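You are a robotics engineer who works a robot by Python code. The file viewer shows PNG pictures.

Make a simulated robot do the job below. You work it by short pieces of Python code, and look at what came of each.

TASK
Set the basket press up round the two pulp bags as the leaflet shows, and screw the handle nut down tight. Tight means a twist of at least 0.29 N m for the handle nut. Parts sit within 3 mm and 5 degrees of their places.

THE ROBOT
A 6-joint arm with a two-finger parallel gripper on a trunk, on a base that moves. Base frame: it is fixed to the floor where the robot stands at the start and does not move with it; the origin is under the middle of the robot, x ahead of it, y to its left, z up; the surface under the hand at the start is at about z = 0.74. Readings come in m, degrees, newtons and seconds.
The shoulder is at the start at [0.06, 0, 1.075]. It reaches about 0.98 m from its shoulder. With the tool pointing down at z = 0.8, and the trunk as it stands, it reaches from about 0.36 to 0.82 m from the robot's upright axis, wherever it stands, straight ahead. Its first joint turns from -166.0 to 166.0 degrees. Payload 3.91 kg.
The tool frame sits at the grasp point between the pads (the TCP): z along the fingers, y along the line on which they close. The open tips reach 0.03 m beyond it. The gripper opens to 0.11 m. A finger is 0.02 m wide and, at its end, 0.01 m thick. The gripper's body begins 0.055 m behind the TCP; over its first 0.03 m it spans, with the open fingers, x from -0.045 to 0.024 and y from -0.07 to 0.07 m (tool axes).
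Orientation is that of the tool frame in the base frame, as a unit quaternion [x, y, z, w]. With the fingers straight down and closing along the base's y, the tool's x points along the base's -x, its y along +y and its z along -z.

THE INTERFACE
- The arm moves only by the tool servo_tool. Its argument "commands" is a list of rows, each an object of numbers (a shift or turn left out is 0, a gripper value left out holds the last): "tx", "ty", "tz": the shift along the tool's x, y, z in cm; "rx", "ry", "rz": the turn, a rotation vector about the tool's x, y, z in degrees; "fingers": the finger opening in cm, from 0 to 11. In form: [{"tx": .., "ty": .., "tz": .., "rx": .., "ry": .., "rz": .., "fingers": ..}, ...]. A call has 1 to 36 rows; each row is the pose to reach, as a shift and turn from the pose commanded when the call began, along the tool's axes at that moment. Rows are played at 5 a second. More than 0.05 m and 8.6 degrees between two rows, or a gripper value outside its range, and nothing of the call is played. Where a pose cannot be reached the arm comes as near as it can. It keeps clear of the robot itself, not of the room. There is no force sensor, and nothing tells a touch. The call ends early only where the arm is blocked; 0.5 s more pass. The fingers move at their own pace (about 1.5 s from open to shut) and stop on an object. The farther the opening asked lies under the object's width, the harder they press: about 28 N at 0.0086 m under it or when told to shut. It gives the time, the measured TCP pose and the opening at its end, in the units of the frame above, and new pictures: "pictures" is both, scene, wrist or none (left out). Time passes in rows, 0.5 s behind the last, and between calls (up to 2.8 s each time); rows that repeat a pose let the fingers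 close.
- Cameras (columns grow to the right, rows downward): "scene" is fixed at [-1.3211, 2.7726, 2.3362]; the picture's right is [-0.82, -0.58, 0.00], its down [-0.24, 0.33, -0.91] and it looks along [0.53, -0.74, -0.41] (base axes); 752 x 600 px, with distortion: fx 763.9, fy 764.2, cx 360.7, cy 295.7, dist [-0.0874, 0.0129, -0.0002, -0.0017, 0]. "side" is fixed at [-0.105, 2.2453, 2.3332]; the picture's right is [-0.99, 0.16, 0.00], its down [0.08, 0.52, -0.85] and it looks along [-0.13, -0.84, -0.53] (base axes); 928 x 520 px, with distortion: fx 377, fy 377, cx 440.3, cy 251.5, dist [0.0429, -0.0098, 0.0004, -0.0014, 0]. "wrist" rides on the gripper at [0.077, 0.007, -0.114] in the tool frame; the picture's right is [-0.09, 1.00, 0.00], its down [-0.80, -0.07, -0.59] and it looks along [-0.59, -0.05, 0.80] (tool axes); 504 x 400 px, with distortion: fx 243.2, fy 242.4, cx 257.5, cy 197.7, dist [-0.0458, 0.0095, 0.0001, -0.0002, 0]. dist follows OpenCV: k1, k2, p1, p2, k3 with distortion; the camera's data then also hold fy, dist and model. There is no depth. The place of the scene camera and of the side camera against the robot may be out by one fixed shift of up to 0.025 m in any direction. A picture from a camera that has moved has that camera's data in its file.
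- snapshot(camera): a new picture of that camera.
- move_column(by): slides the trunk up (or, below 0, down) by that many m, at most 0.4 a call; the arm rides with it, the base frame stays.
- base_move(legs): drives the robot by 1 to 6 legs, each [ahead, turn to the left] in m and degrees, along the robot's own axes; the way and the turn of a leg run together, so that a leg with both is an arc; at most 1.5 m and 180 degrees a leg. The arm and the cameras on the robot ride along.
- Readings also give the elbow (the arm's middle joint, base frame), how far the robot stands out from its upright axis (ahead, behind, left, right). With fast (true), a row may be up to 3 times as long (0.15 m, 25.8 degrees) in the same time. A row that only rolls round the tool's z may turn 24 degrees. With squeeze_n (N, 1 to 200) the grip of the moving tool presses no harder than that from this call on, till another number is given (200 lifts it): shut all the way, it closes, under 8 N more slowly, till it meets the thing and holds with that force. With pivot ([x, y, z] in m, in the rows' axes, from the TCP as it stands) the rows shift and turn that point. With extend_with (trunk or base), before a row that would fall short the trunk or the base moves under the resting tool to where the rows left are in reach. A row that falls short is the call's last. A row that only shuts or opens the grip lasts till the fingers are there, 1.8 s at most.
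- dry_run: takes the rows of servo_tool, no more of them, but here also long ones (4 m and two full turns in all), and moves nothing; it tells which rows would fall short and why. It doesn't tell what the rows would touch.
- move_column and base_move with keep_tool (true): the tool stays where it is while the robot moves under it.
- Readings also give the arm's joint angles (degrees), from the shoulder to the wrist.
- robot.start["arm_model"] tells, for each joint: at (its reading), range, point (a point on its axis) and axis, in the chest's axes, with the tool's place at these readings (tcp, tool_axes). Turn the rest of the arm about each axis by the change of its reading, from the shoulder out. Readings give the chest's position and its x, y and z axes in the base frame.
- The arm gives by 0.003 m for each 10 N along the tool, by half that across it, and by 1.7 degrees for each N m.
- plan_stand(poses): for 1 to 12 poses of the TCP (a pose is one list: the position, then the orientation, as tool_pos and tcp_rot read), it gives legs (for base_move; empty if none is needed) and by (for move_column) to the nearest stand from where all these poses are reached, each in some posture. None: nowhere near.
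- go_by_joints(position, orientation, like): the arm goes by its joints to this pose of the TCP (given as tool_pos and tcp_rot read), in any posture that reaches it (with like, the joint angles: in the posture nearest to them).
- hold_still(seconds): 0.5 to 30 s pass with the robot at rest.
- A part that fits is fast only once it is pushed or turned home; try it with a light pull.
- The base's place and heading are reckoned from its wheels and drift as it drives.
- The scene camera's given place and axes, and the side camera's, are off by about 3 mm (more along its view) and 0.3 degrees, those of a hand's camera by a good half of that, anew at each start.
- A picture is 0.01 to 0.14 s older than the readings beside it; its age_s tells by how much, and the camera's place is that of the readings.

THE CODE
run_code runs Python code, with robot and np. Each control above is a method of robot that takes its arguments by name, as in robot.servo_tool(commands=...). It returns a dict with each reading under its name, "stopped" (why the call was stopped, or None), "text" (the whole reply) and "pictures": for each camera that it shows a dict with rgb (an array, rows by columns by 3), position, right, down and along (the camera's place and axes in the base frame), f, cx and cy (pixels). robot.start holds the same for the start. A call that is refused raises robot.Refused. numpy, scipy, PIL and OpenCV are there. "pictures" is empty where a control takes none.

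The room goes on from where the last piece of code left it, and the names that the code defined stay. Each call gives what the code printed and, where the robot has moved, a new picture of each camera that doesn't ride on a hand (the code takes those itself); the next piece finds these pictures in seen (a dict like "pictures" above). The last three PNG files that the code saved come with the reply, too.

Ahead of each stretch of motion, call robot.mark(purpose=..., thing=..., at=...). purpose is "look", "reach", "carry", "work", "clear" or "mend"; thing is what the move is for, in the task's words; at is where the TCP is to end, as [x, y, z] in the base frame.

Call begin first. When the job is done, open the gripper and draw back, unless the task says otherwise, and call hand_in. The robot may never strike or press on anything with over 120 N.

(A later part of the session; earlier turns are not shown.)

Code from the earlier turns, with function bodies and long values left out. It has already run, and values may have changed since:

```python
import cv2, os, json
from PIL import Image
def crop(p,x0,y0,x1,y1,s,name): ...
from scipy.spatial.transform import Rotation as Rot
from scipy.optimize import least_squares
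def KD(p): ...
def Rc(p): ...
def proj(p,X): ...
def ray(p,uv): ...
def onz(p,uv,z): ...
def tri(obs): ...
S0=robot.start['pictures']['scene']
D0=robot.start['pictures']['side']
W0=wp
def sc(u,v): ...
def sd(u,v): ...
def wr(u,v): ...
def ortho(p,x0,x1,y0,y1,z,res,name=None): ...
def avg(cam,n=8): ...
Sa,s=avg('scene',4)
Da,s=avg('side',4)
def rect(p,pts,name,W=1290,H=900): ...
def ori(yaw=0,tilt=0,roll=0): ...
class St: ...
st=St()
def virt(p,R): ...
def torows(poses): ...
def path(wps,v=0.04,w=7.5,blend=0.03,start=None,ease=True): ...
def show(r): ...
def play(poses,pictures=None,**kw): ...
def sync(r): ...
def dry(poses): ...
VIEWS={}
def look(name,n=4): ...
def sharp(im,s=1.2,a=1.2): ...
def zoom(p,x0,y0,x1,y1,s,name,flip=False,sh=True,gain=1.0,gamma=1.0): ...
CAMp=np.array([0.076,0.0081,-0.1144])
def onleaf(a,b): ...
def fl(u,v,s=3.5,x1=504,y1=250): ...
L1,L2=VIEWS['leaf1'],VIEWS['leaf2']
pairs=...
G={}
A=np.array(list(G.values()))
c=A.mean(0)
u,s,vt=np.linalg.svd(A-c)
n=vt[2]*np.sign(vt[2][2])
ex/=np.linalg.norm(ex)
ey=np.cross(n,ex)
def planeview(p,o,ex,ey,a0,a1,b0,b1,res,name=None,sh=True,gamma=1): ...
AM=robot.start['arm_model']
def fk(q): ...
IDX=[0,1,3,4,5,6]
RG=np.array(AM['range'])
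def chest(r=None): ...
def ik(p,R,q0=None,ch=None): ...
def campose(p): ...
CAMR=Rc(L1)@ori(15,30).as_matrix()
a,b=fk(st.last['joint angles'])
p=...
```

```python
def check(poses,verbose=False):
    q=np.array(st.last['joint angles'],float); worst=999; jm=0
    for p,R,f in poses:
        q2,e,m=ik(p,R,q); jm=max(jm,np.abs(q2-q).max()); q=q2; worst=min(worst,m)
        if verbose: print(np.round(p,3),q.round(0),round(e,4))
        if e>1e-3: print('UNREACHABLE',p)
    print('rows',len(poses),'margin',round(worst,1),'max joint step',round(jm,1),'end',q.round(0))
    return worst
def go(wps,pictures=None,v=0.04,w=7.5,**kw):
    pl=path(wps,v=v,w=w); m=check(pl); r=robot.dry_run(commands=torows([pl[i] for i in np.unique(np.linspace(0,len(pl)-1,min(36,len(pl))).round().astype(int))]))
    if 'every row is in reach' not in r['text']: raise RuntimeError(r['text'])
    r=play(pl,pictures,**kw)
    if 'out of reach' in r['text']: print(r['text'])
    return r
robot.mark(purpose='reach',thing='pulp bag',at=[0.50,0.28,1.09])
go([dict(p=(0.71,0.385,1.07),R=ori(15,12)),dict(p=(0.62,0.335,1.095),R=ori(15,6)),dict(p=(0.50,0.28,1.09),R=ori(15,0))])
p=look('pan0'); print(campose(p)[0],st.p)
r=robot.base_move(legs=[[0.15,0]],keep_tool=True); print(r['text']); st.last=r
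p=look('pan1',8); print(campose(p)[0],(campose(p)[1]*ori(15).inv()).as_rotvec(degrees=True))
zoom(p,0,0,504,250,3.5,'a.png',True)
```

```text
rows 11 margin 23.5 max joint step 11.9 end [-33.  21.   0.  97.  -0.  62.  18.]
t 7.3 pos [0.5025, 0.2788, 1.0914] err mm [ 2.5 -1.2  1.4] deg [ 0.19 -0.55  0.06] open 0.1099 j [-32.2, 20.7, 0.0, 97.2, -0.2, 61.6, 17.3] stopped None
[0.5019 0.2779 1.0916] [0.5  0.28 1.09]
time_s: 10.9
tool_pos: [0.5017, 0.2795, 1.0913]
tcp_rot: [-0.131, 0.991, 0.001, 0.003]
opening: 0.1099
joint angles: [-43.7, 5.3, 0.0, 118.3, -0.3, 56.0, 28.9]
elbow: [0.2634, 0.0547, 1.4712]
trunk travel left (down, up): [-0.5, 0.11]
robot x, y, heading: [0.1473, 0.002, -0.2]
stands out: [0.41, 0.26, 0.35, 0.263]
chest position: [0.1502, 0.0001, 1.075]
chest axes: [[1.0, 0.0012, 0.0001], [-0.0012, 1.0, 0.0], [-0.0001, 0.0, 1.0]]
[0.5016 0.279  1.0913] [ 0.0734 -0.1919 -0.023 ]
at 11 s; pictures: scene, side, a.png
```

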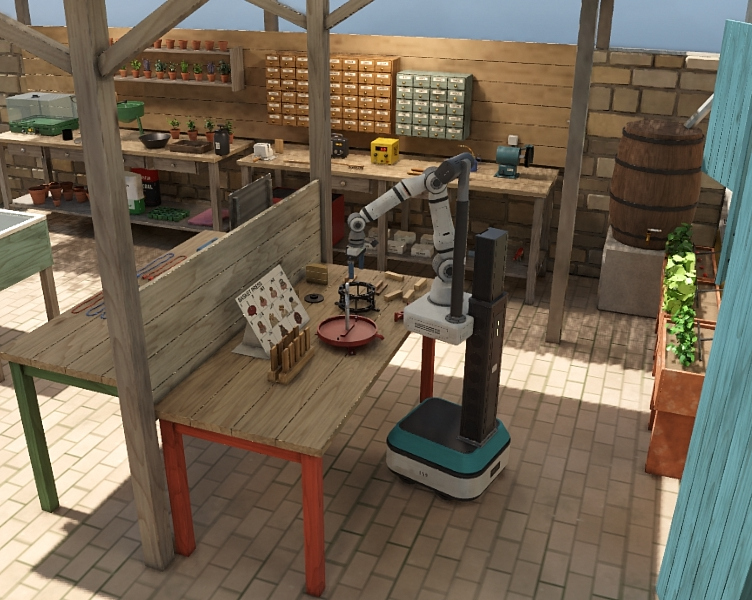

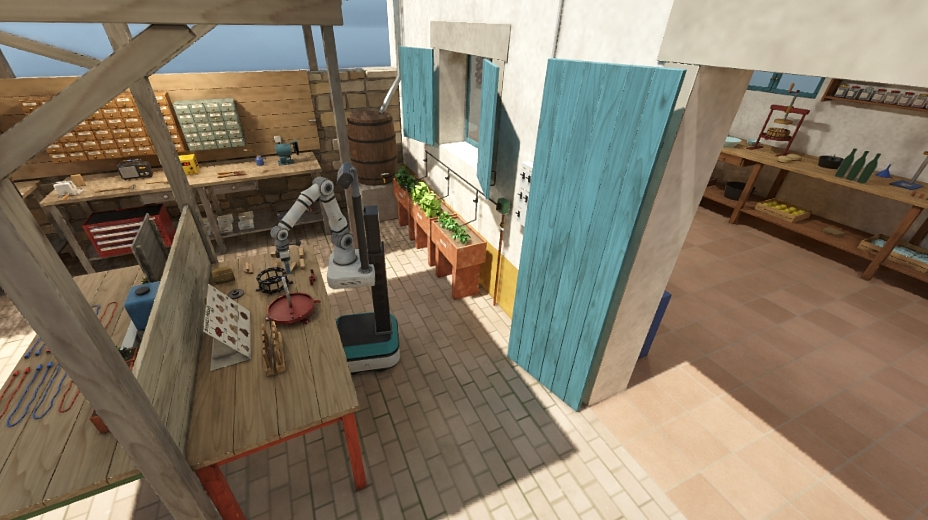

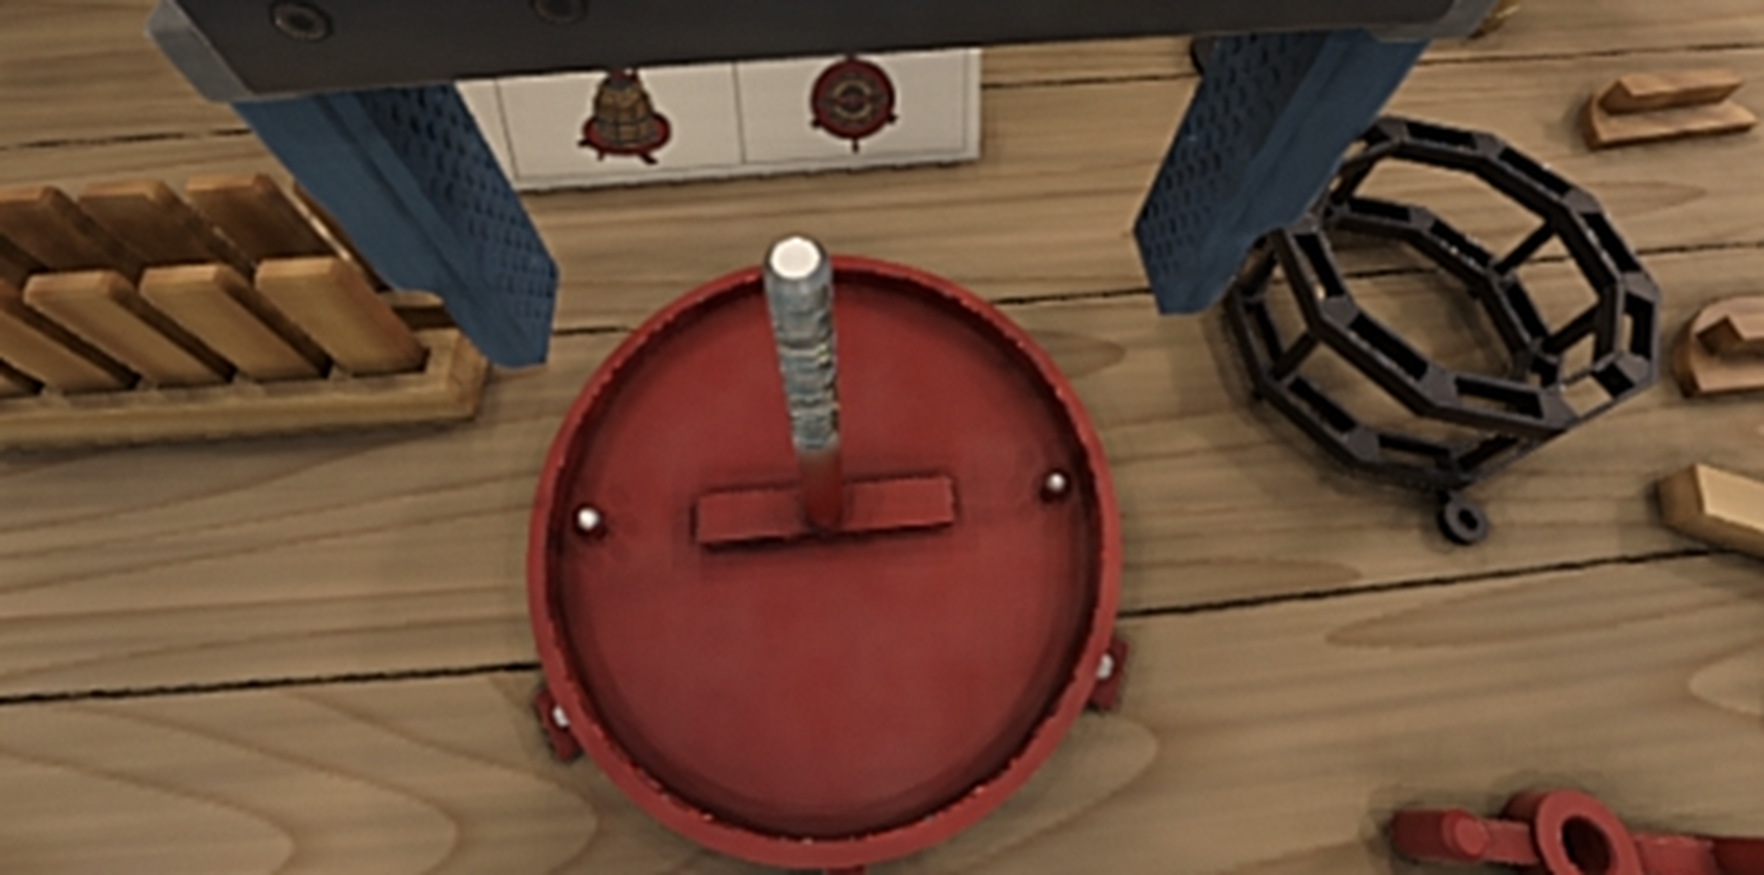

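```python
st.p,st.R=campose(VIEWS['pan1'])
from PIL import ImageDraw
def Z(p,x0,y0,x1,y1,s,name=None,lines=(),pts=(),gamma=1.0,sh=True,grid=10):
    """zoom with ticks in source pixels; lines/pts are 3D overlays"""
    im=sharp(p['rgb'],1.2,0.8) if sh else p['rgb']
    im=((im[y0:y1,x0:x1]/255.)**gamma*255).astype(np.uint8)
    im=cv2.resize(im,None,fx=s,fy=s,interpolation=cv2.INTER_CUBIC)
    T=lambda uv:(np.array(uv)-[x0,y0]+.5)*s-.5
    for L in lines:
        col=(0,255,0)
        if isinstance(L,tuple): L,col=L
        L=np.array(L); 
        if (((L-p['position'])@p['along'])<0.01).any(): continue
        uv=T(proj(p,L)); cv2.polylines(im,[np.round(uv*16).astype(np.int32)],False,col,1,cv2.LINE_AA,4)
    for X in pts:
        uv=T(proj(p,X))[0]; cv2.drawMarker(im,tuple(int(round(a)) for a in uv),(0,255,255),cv2.MARKER_CROSS,9,1)
    if grid:
        for u in range(-(-x0//grid)*grid,x1,grid):
            a=int(T((u,0))[0]); cv2.line(im,(a,0),(a,6),(255,255,0),1); cv2.putText(im,str(u),(a-12,18),0,0.38,(255,255,0),1)
        for v in range(-(-y0//grid)*grid,y1,grid):
            a=int(T((0,v))[1]); cv2.line(im,(0,a),(6,a),(255,255,0),1); cv2.putText(im,str(v),(8,a+4),0,0.38,(255,255,0),1)
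    if name: Image.fromarray(im).save(name)
    return im
def zz(x0,y0,s): return lambda u,v:((u+.5)/s-.5+x0,(v+.5)/s-.5+y0)
def feats(pa,pb,z=0.74,box=(0.3,0.9,-0.3,0.7),res=0.001):
    A=ortho(pa,*box,z,res);B=ortho(pb,*box,z,res); return A,B
def gray(a): return cv2.cvtColor(a,cv2.COLOR_RGB2GRAY)
# drift of the base: track the two pictures
P0,P1=VIEWS['pan0'],VIEWS['pan1']
g0,g1=gray(P0['rgb']),gray(P1['rgb'])
mask=np.zeros_like(g0); mask[5:135,5:-5]=255
c0=cv2.goodFeaturesToTrack(g0,150,0.01,6,mask=mask); c1,ok,_=cv2.calcOpticalFlowPyrLK(g0,g1,c0,None,winSize=(13,13))
c0=c0[ok[:,0]==1,0];c1=c1[ok[:,0]==1,0]
X0=onz(P0,c0,0.77);X1=onz(P1,c1,0.77); d=X1-X0; print(np.median(d,0),d.std(0))
M,_=cv2.estimateAffinePartial2D(X0[:,:2]*1000,X1[:,:2]*1000); print(M,np.degrees(np.arctan2(M[1,0],M[0,0])))
Z(P1,170,0,370,190,6,'a.png'); Z(W0,315,0,504,190,6,'b.png')
```

```text
[0.0008 0.0007 0.    ] [0.0011 0.0027 0.    ]
[[ 0.9991 -0.0007  1.3833]
 [ 0.0007  0.9991  0.2742]] 0.04119641109375688
at 11 s; pictures: a.png, b.png
```

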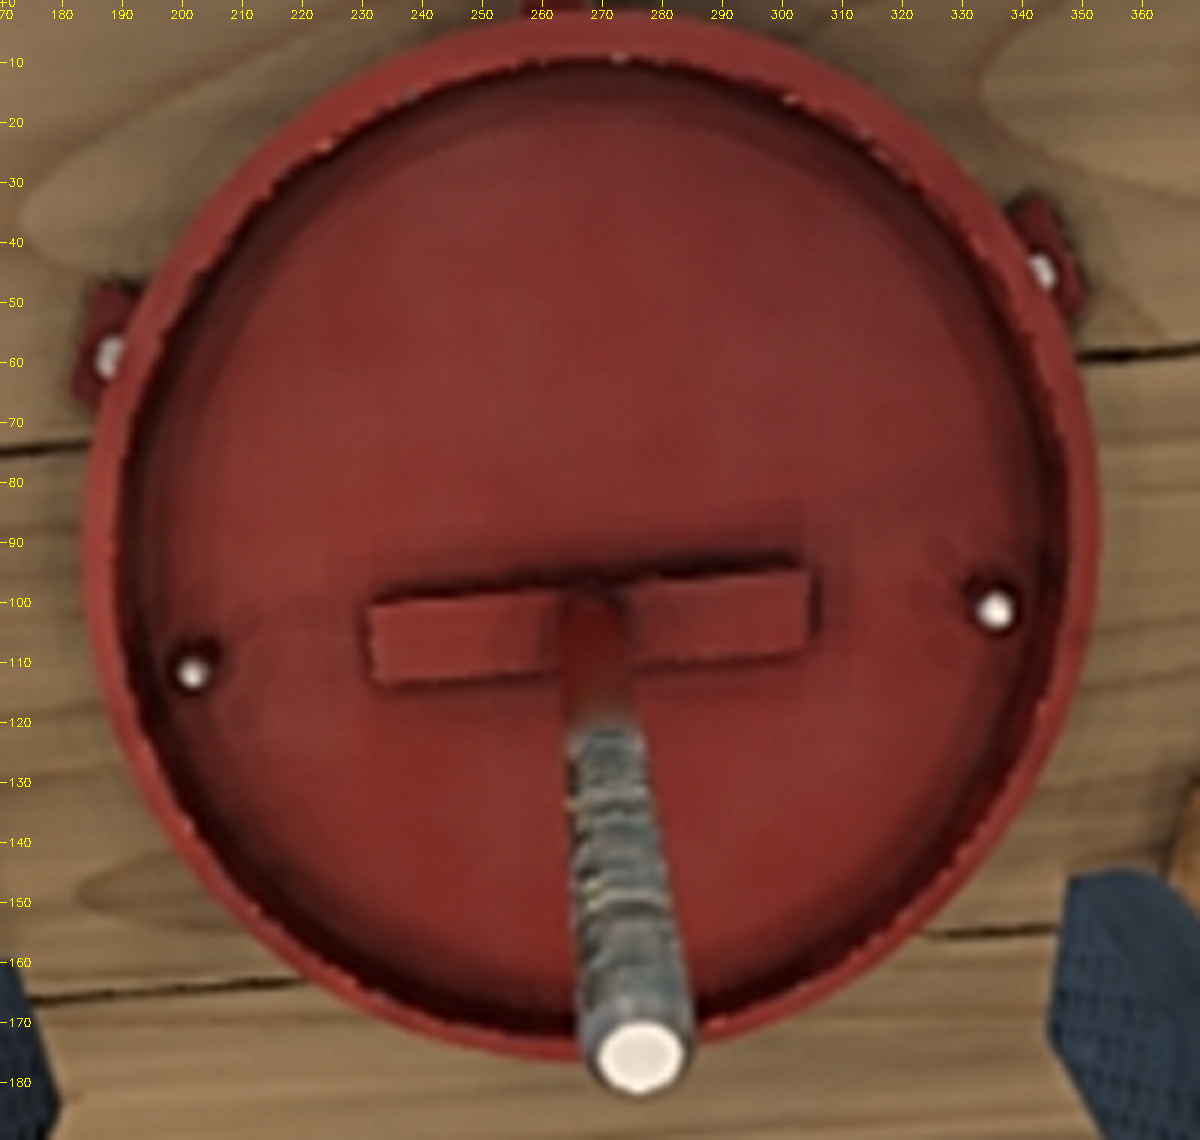

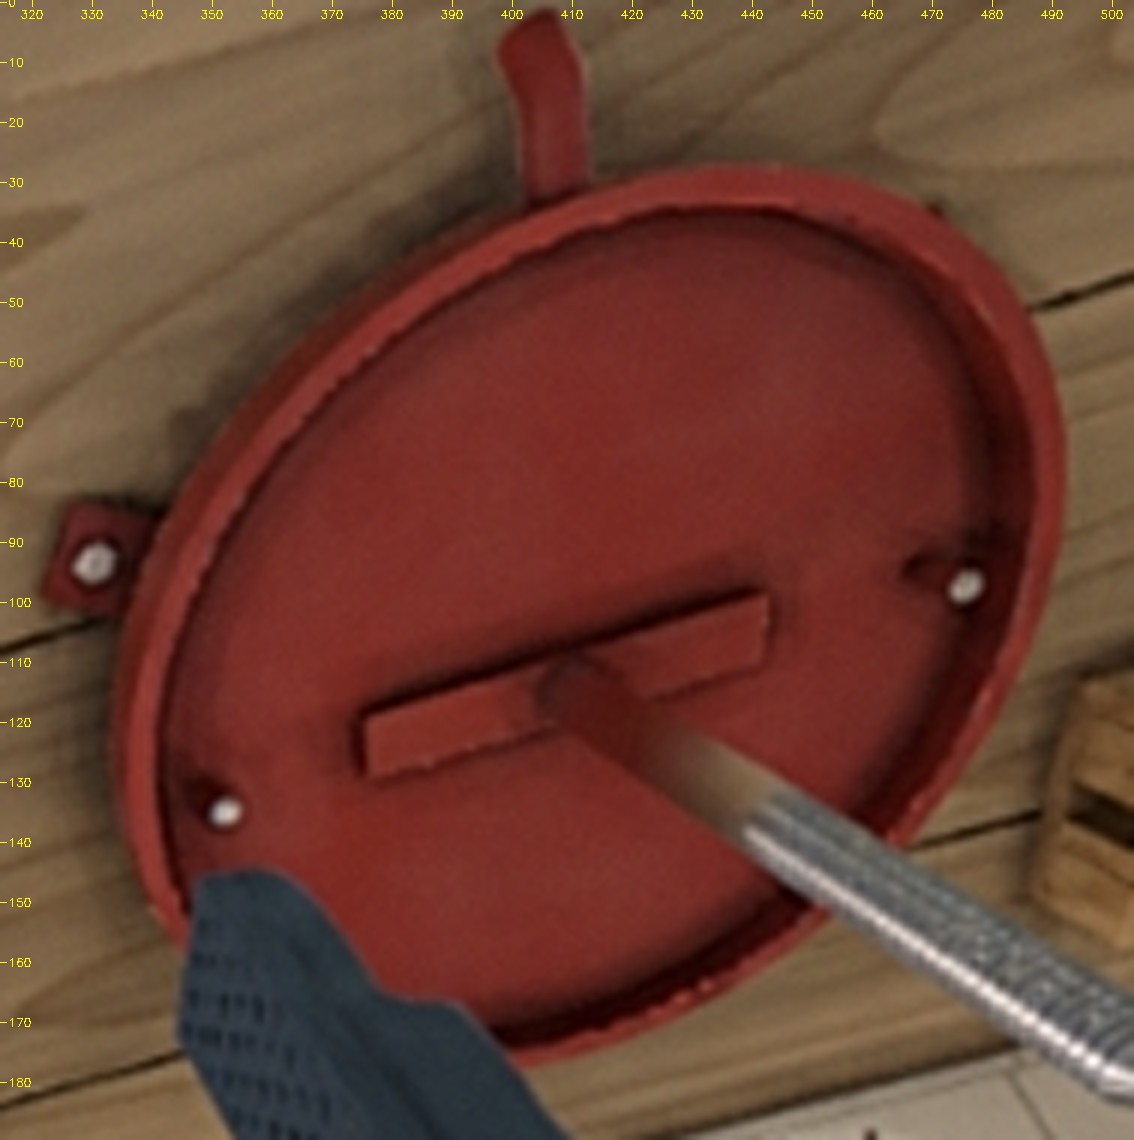

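```python
for k in ['w0','leaf1','leaf2','pan0']: VIEWS[k]['position']=VIEWS[k]['position']+[0.0008,0.0007,0]
a=zz(170,0,6); b=zz(315,0,6)
F={}
for k,(u,v) in dict(pinR=((192,674),(225,811)),pinL=((996,609),(965,585)),rib1=((371,606),(366,720)),rib2=((377,683),(371,778)),rib3=((808,569),(767,596)),rib4=((808,648),(766,656)),bolt=((116,357),(96,563))).items():
    F[k],e=tri([(P1,a(*u)),(W0,b(*v))]); print(k,F[k],e)
C=(F['pinR']+F['pinL'])/2; d=F['pinL']-F['pinR']; print(C,np.linalg.norm(d),np.degrees(np.arctan2(d[1],d[0])))
print(np.mean([F['rib%d'%i] for i in (1,2,3,4)],0))
for z in (1.0,1.01,1.02,1.03): print(z,onz(P1,a(639,1056),z))
# table height by matching the wood grain
def ncc(A,B,m):
    A=gray(A).astype(np.float32);B=gray(B).astype(np.float32)
    A=A-cv2.GaussianBlur(A,(0,0),6);B=B-cv2.GaussianBlur(B,(0,0),6); return (A*B)[m].sum()/np.sqrt((A*A)[m].sum()*(B*B)[m].sum())
for z in np.arange(0.732,0.75,0.002):
    A=ortho(W0,0.41,0.56,0.06,0.14,z,0.001);B=ortho(P1,0.41,0.56,0.06,0.14,z,0.001); print(round(z,3),round(ncc(A,B,np.ones(A.shape[:2],bool)),3),end='; ')
Z(P1,20,85,170,225,8,'a.png',gamma=0.6); Z(W0,200,135,310,245,9,'b.png',gamma=0.6)
Z(L1,40,40,150,160,8,'c.png')
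```

```text
pinR [0.5629 0.1988 0.8077] [array([-0.1,  0.3]), array([ 0. , -0.2])]
pinL [0.5092 0.4078 0.8063] [array([-0.3,  0.6]), array([ 0.3, -0.5])]
rib1 [0.5413 0.2438 0.7946] [array([-0.2,  0.7]), array([ 0.1, -0.6])]
rib2 [0.5605 0.2481 0.7964] [array([-0. ,  0.2]), array([ 0. , -0.1])]
rib3 [0.5114 0.3582 0.7946] [array([-0.4,  0.9]), array([ 0.4, -0.9])]
rib4 [0.5309 0.3644 0.794 ] [array([-0.1,  0.3]), array([ 0.1, -0.3])]
bolt [0.4973 0.1658 0.7579] [array([-0.2,  0.8]), array([ 0.1, -0.7])]
[0.5361 0.3033 0.807 ] 0.21578439783297293 104.42549213754597
[0.536  0.3036 0.7949]
1.0 [[0.5469 0.307  1.    ]]
1.01 [[0.541  0.3051 1.01  ]]
1.02 [[0.5351 0.3031 1.02  ]]
1.03 [[0.5292 0.3012 1.03  ]]
0.732 -0.078; 0.734 -0.024; 0.736 0.04; 0.738 0.114; 0.74 0.194; 0.742 0.278; 0.744 0.359; 0.746 0.431; 0.748 0.49; 0.75 0.531;
at 11 s; pictures: a.png, b.png, c.png
```

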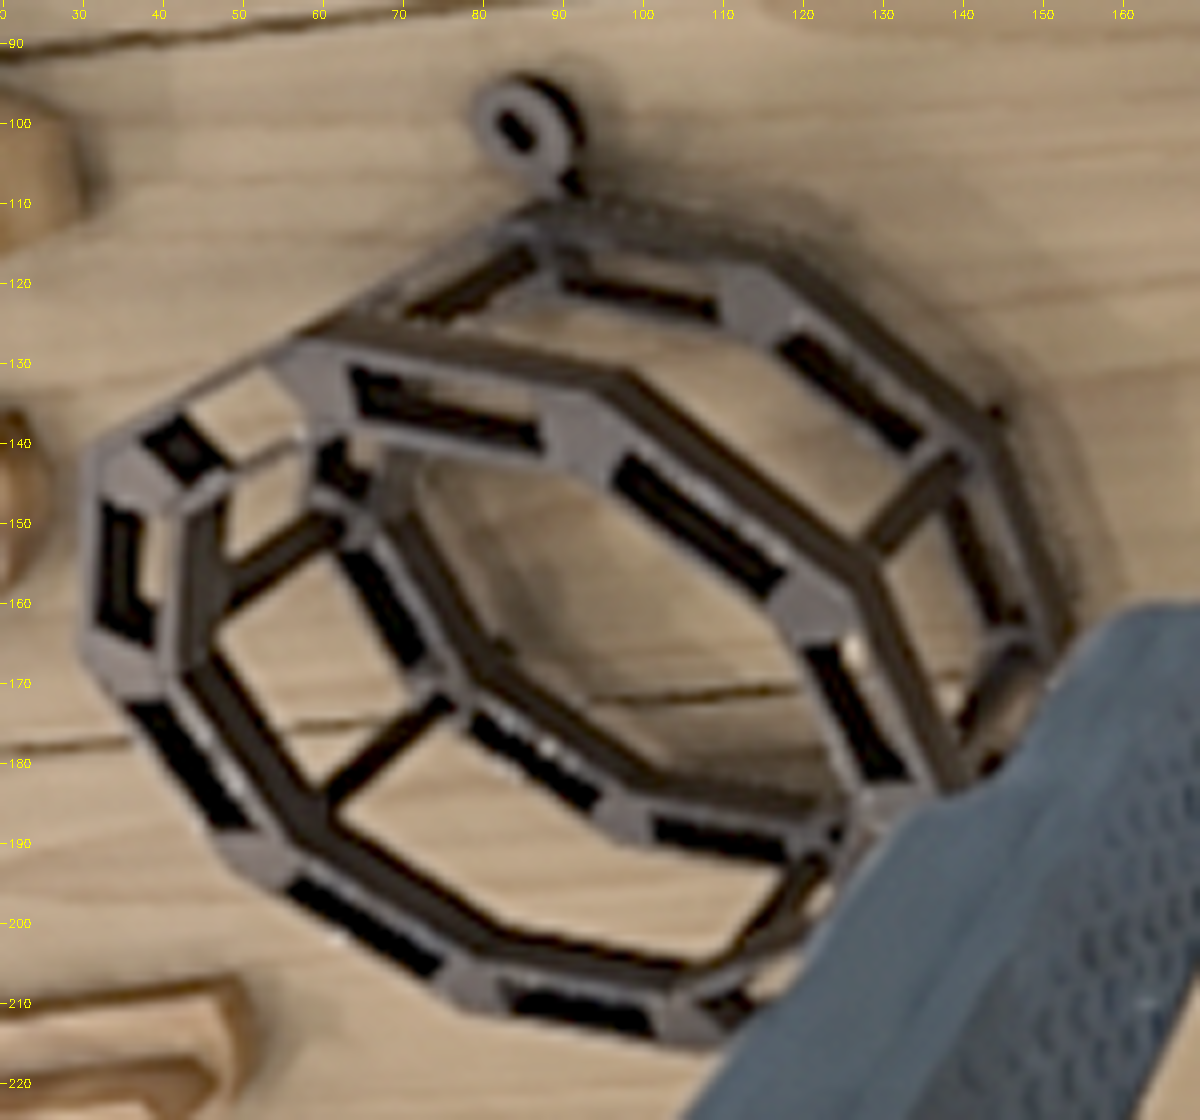

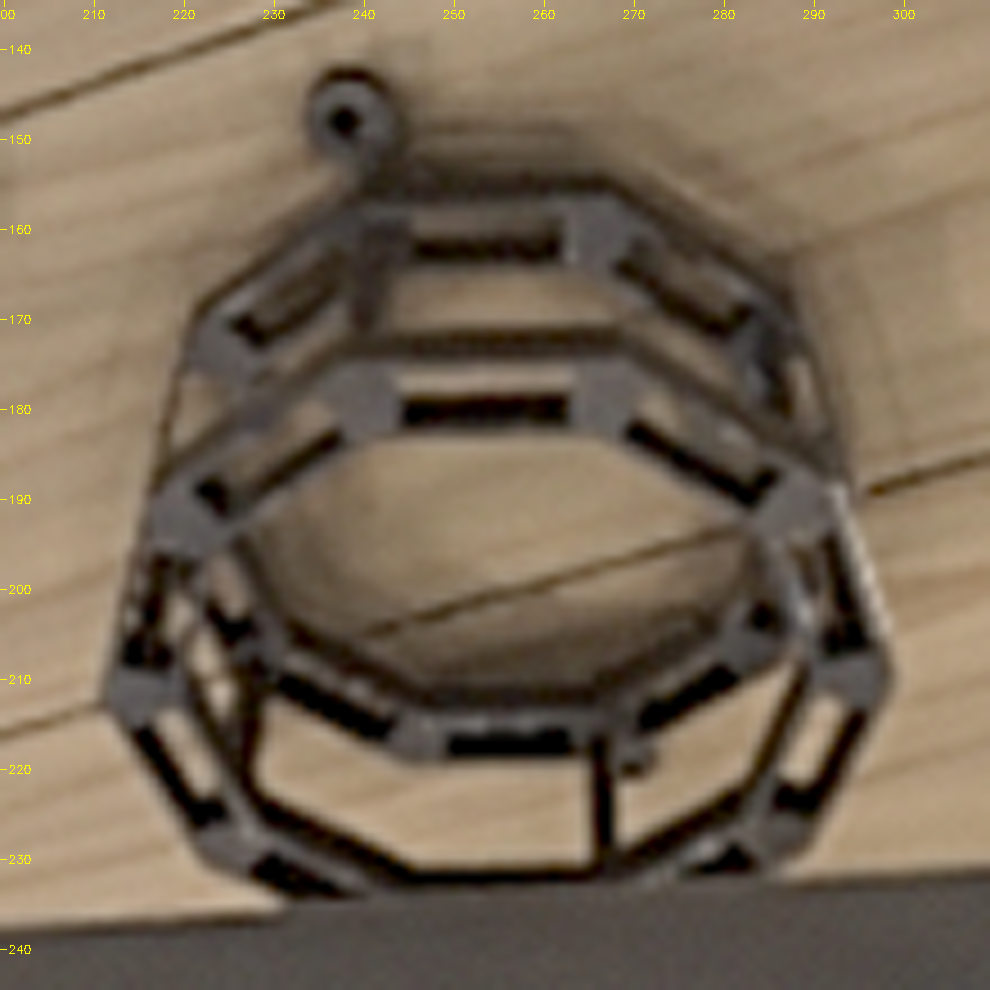

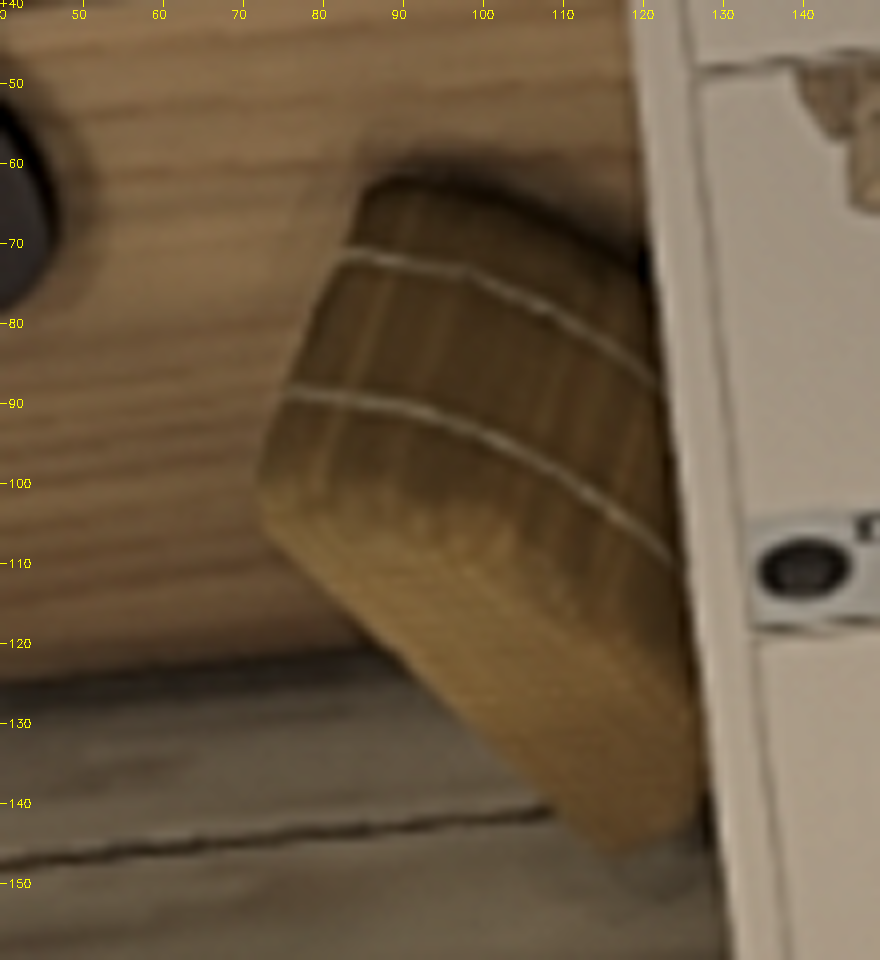

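```python
for z in np.arange(0.746,0.762,0.002):
    A=ortho(W0,0.41,0.56,0.06,0.14,z,0.001);B=ortho(P1,0.41,0.56,0.06,0.14,z,0.001); print(round(z,3),round(ncc(A,B,np.ones(A.shape[:2],bool)),3),end='; ')
print()
print(tri([(L1,(117,146.5)),(L1,(117,146.5)),(L2,(88,208))]))
for z in (0.83,0.84,0.85):
    print(z,onz(L1,[(73,105),(90,122),(114,146),(126,140),(100,108),(123,123)],z)[:,:2].round(4).tolist())
print(onz(L1,[(86,63),(100,63),(120,72)],0.752))
# shift of the fixed cameras from known points
def fitcam(p,X,uv):
    def f(x):
        q=dict(p); q['position']=p['position']+x; return np.r_[(proj(q,X)-uv).ravel(),x*5]
    s=least_squares(f,np.zeros(3)); print(s.x,s.fun.round(1)); return s.x
rodtop=np.array([0.536,0.3035,1.019])
dS=fitcam(S0,[rodtop,[0.536,0.3035,0.795],F['pinR']],np.array([sc(636,213),sc(638,447),sc(682,385)]))
dD=fitcam(D0,[rodtop,[0.536,0.3035,0.795]],np.array([sd(560,285),sd(604,458)]))
S1=dict(Sa);S1['position']=Sa['position']+dS; D1=dict(Da);D1['position']=Da['position']+dD
Z(S1,295,250,375,320,12,'a.png');Z(D1,200,250,290,305,12,'b.png')
Z(L2,20,100,110,230,8,'c.png')
```

```text
0.746 0.431; 0.748 0.49; 0.75 0.531; 0.752 0.55; 0.754 0.548; 0.756 0.521; 0.758 0.473; 0.76 0.41; 0.762 0.333; 
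(array([1.0463, 0.1974, 0.8363]), [array([-1.3, -1.9]), array([-1.3, -1.9]), array([2.7, 4.6])])
0.83 [[0.9511, 0.161], [0.9907, 0.1709], [1.0609, 0.1884], [1.0377, 0.2178], [0.9532, 0.2009], [0.987, 0.2268]]
0.84 [[0.94, 0.1685], [0.9783, 0.1781], [1.0461, 0.195], [1.0236, 0.2234], [0.942, 0.2071], [0.9746, 0.2321]]
0.85 [[0.9288, 0.176], [0.9658, 0.1852], [1.0313, 0.2015], [1.0096, 0.229], [0.9307, 0.2132], [0.9623, 0.2374]]
[[0.9337 0.169  0.752 ]
 [0.9308 0.1921 0.752 ]
 [0.9452 0.2197 0.752 ]]
[ 0.0586 -0.039  -0.0255] [-0.   0.2 -0.  -0.   0.  -0.1  0.3 -0.2 -0.1]
[-0.0011  0.0328  0.0226] [-0.2 -0.   0.2  0.  -0.   0.2  0.1]
at 11 s; pictures: a.png, b.png, c.png
```

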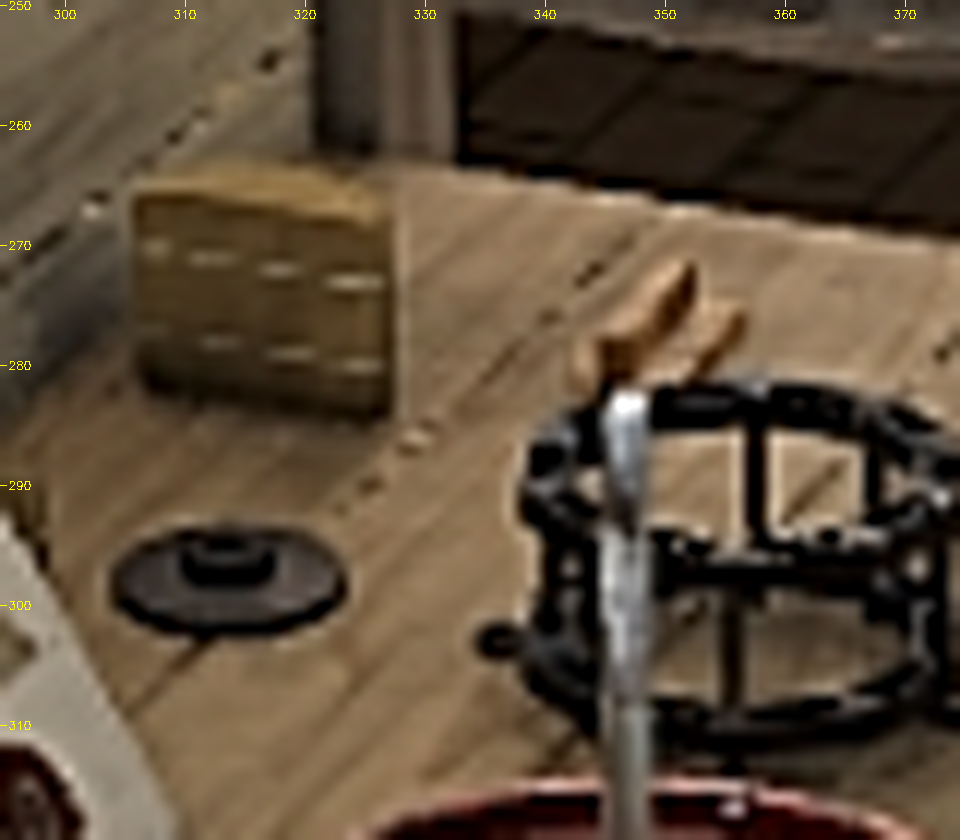

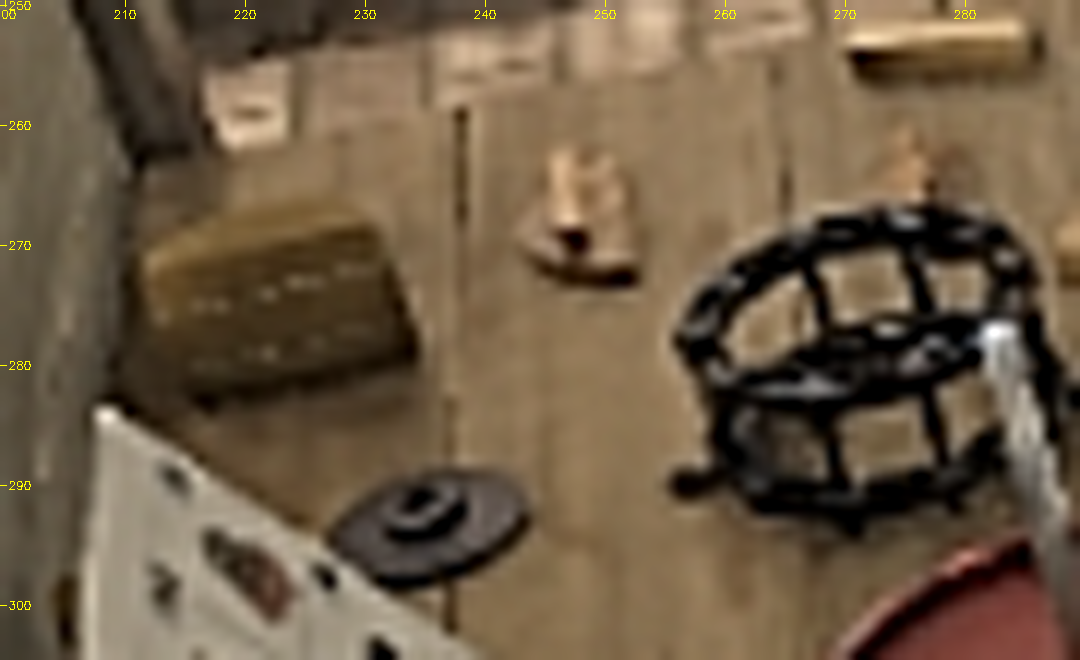

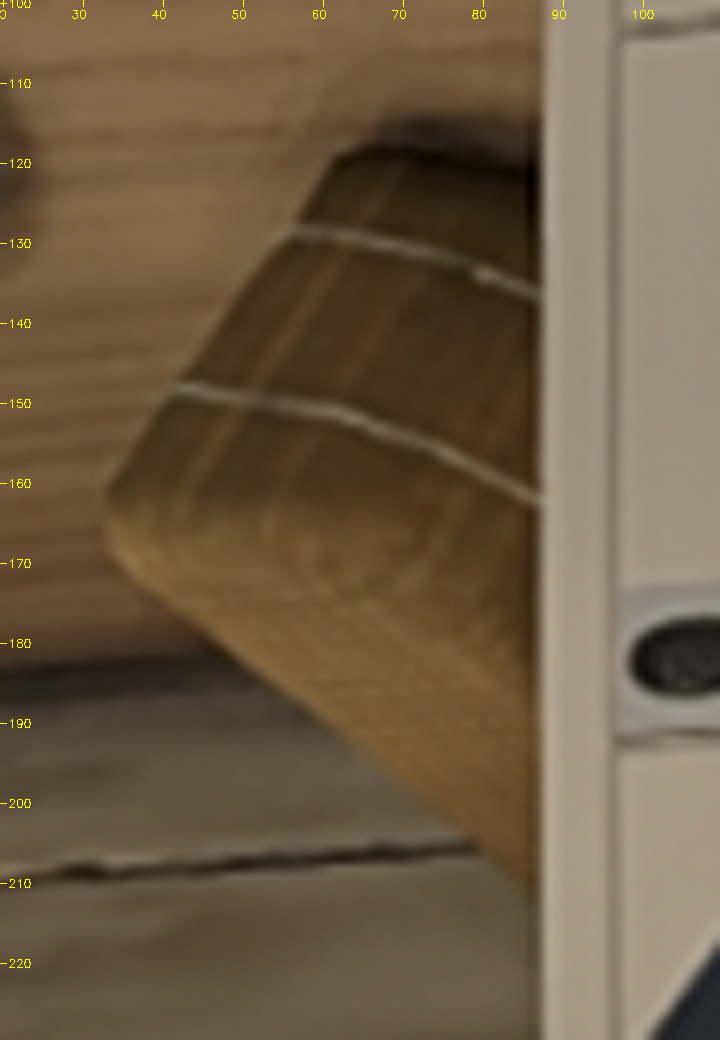

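```python
TZ=0.753
robot.mark(purpose='reach',thing='pulp bag',at=[0.952,0.196,0.83])
go([dict(p=(0.62,0.22,1.09),R=ori(15,9)),dict(p=(0.84,0.11,1.00),R=ori(14,28))])
p=look('bagB0'); print(campose(p)[0]-st.p)
Z(p,0,0,504,250,3.5,'a.png',grid=20)
```

```text
rows 11 margin 28.9 max joint step 5.0 end [ -9.  31.   0. 100.   6.  21. -10.]
t 13.5 pos [0.8408, 0.1115, 1.0025] err mm [0.8 1.5 2.5] deg [ 0.08 -0.09 -0.02] open 0.1099 j [-9.2, 31.4, 0.0, 99.6, 6.1, 21.0, -9.9] stopped None
[0.0005 0.0008 0.0012]
at 13 s; pictures: scene, side, a.png
```

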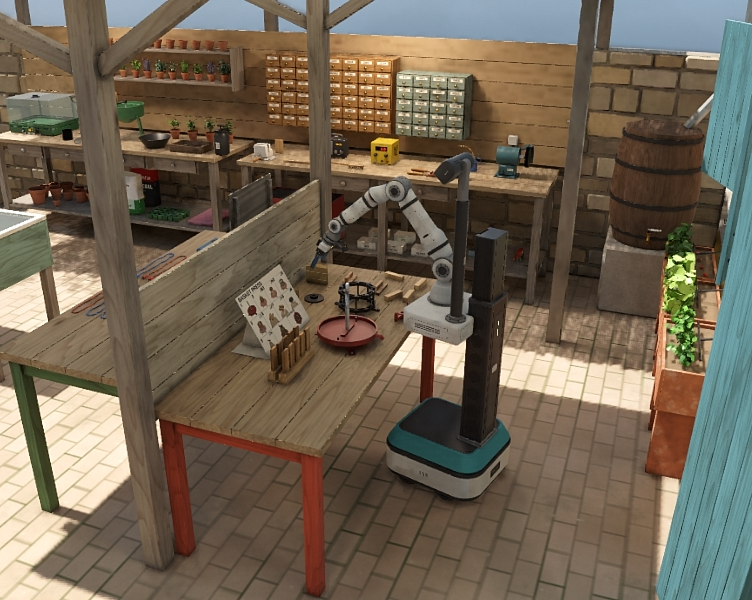

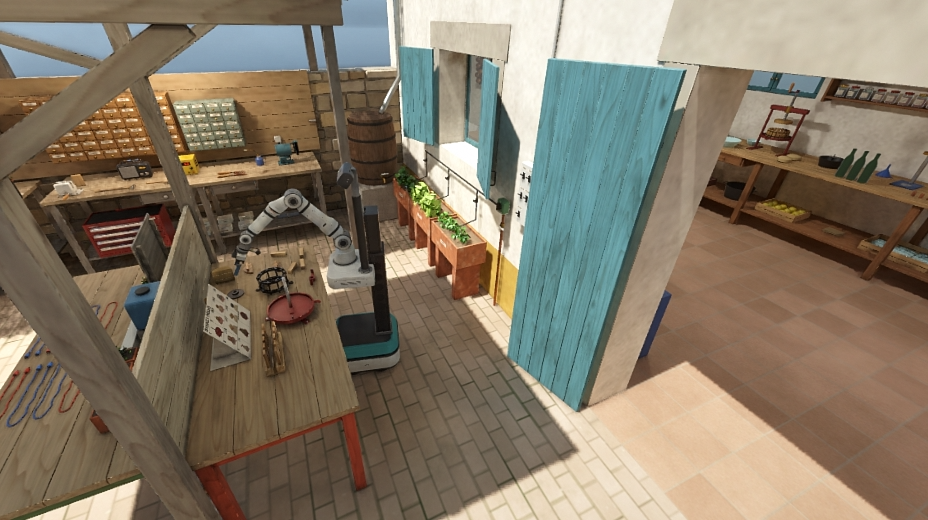

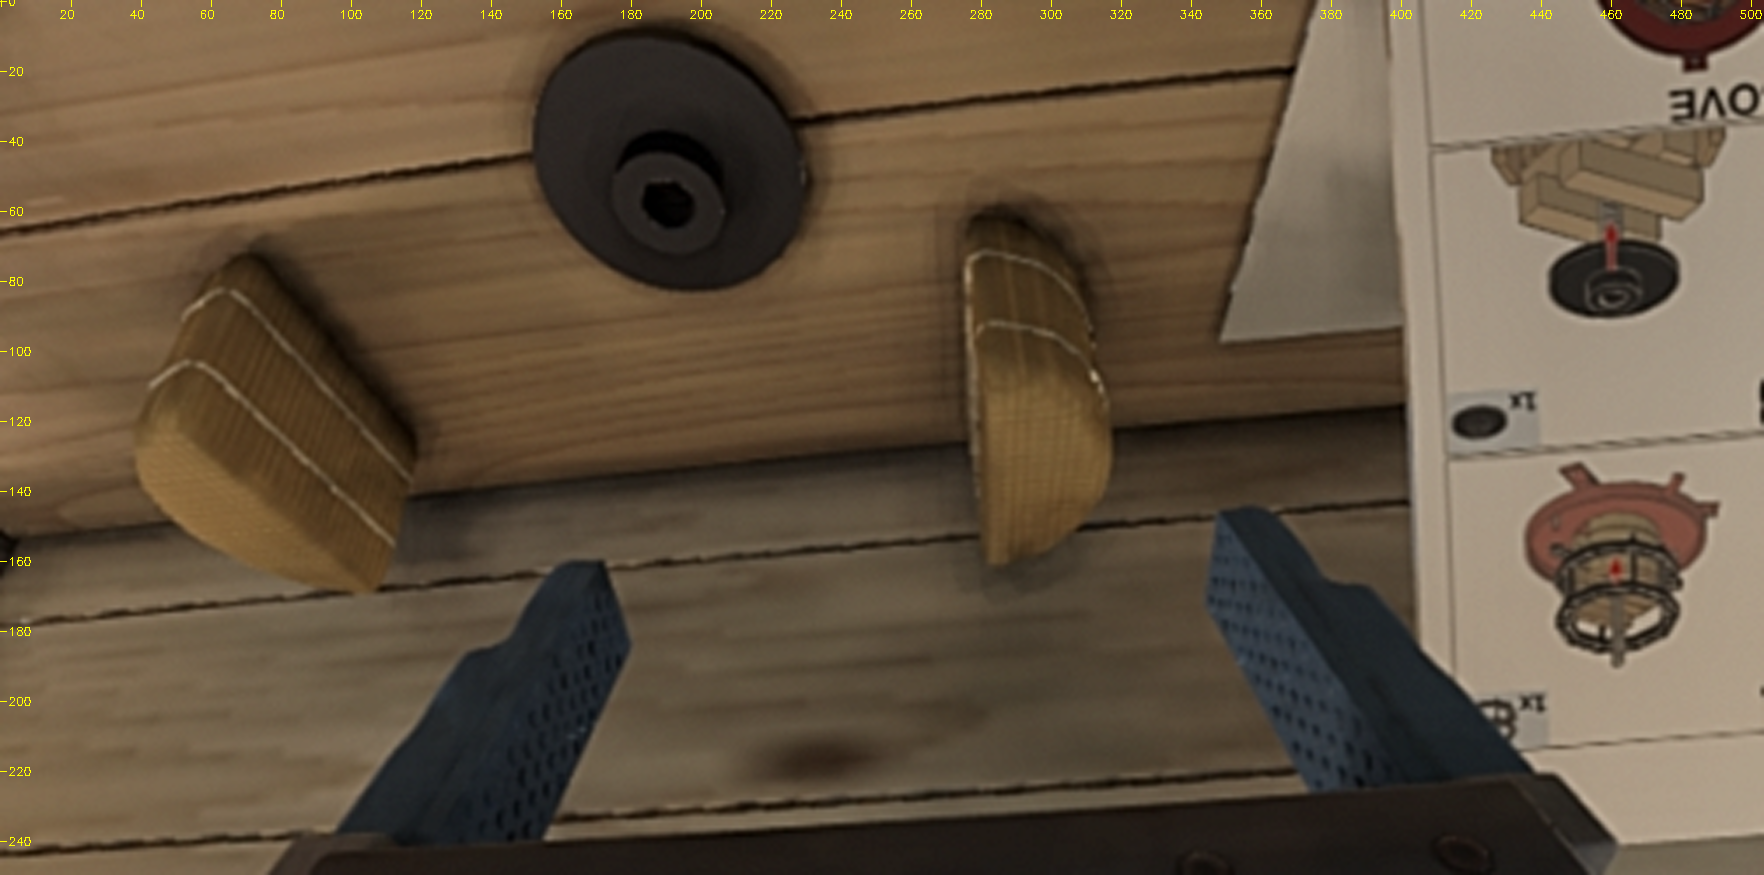

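```python
B0=VIEWS['bagB0']
def toolcam(p):
    q=dict(p); q['position']=CAMp.copy(); q['right'],q['down'],q['along']=CAMR; return q
tc=toolcam(B0)
planeview(tc,np.array([0.01,0,0]),np.array([0,1,0]),np.array([0,0,1]),-0.09,0.09,-0.06,0.045,0.00015,'a.png',gamma=0.6)
def orthog(p,c,half,z,res=0.0002,name=None,yaw=0,gamma=1,lines=(),hw=None):
    """top view round c; up is the direction yaw, left is yaw+90; ticks every cm"""
    u=np.array([np.cos(np.radians(yaw)),np.sin(np.radians(yaw)),0]); w=np.array([-u[1],u[0],0]); o=np.array([c[0],c[1],z]); hw=hw or half
    im=planeview(p,o,-w,u,-hw,hw,-half,half,res,gamma=gamma).copy()
    T=lambda a,b:(int(round((hw-b)/res)),int(round((half-a)/res)))
    for a in np.arange(-int(half*100),int(half*100)+1):
        for b in np.arange(-int(hw*100),int(hw*100)+1):
            cv2.circle(im,T(a/100,b/100),2 if (a%5==0 and b%5==0) else 1,(0,255,255) if (a==0 or b==0) else (255,255,0),-1)
    for L in lines:
        L=np.array(L)[:,:2]-o[:2]; uv=np.c_[(hw-L@w[:2])/res,(half-L@u[:2])/res]; cv2.polylines(im,[np.round(uv*16).astype(np.int32)],False,(0,255,0),1,cv2.LINE_AA,4)
    if name: Image.fromarray(im).save(name)
    return im
def hcat(ims,name):
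    h=max(i.shape[0] for i in ims); Image.fromarray(np.hstack([np.pad(i,((0,h-i.shape[0]),(0,4),(0,0))) for i in ims])).save(name)
hcat([orthog(v,(0.986,0.205),0.08,0.811,yaw=14,hw=0.05) for v in (L1,L2,B0)],'b.png')
hcat([orthog(v,(0.986,0.205),0.08,0.84,yaw=14,hw=0.05) for v in (L1,L2,B0)],'c.png')
```

```text
at 13 s; pictures: a.png, b.png, c.png
```

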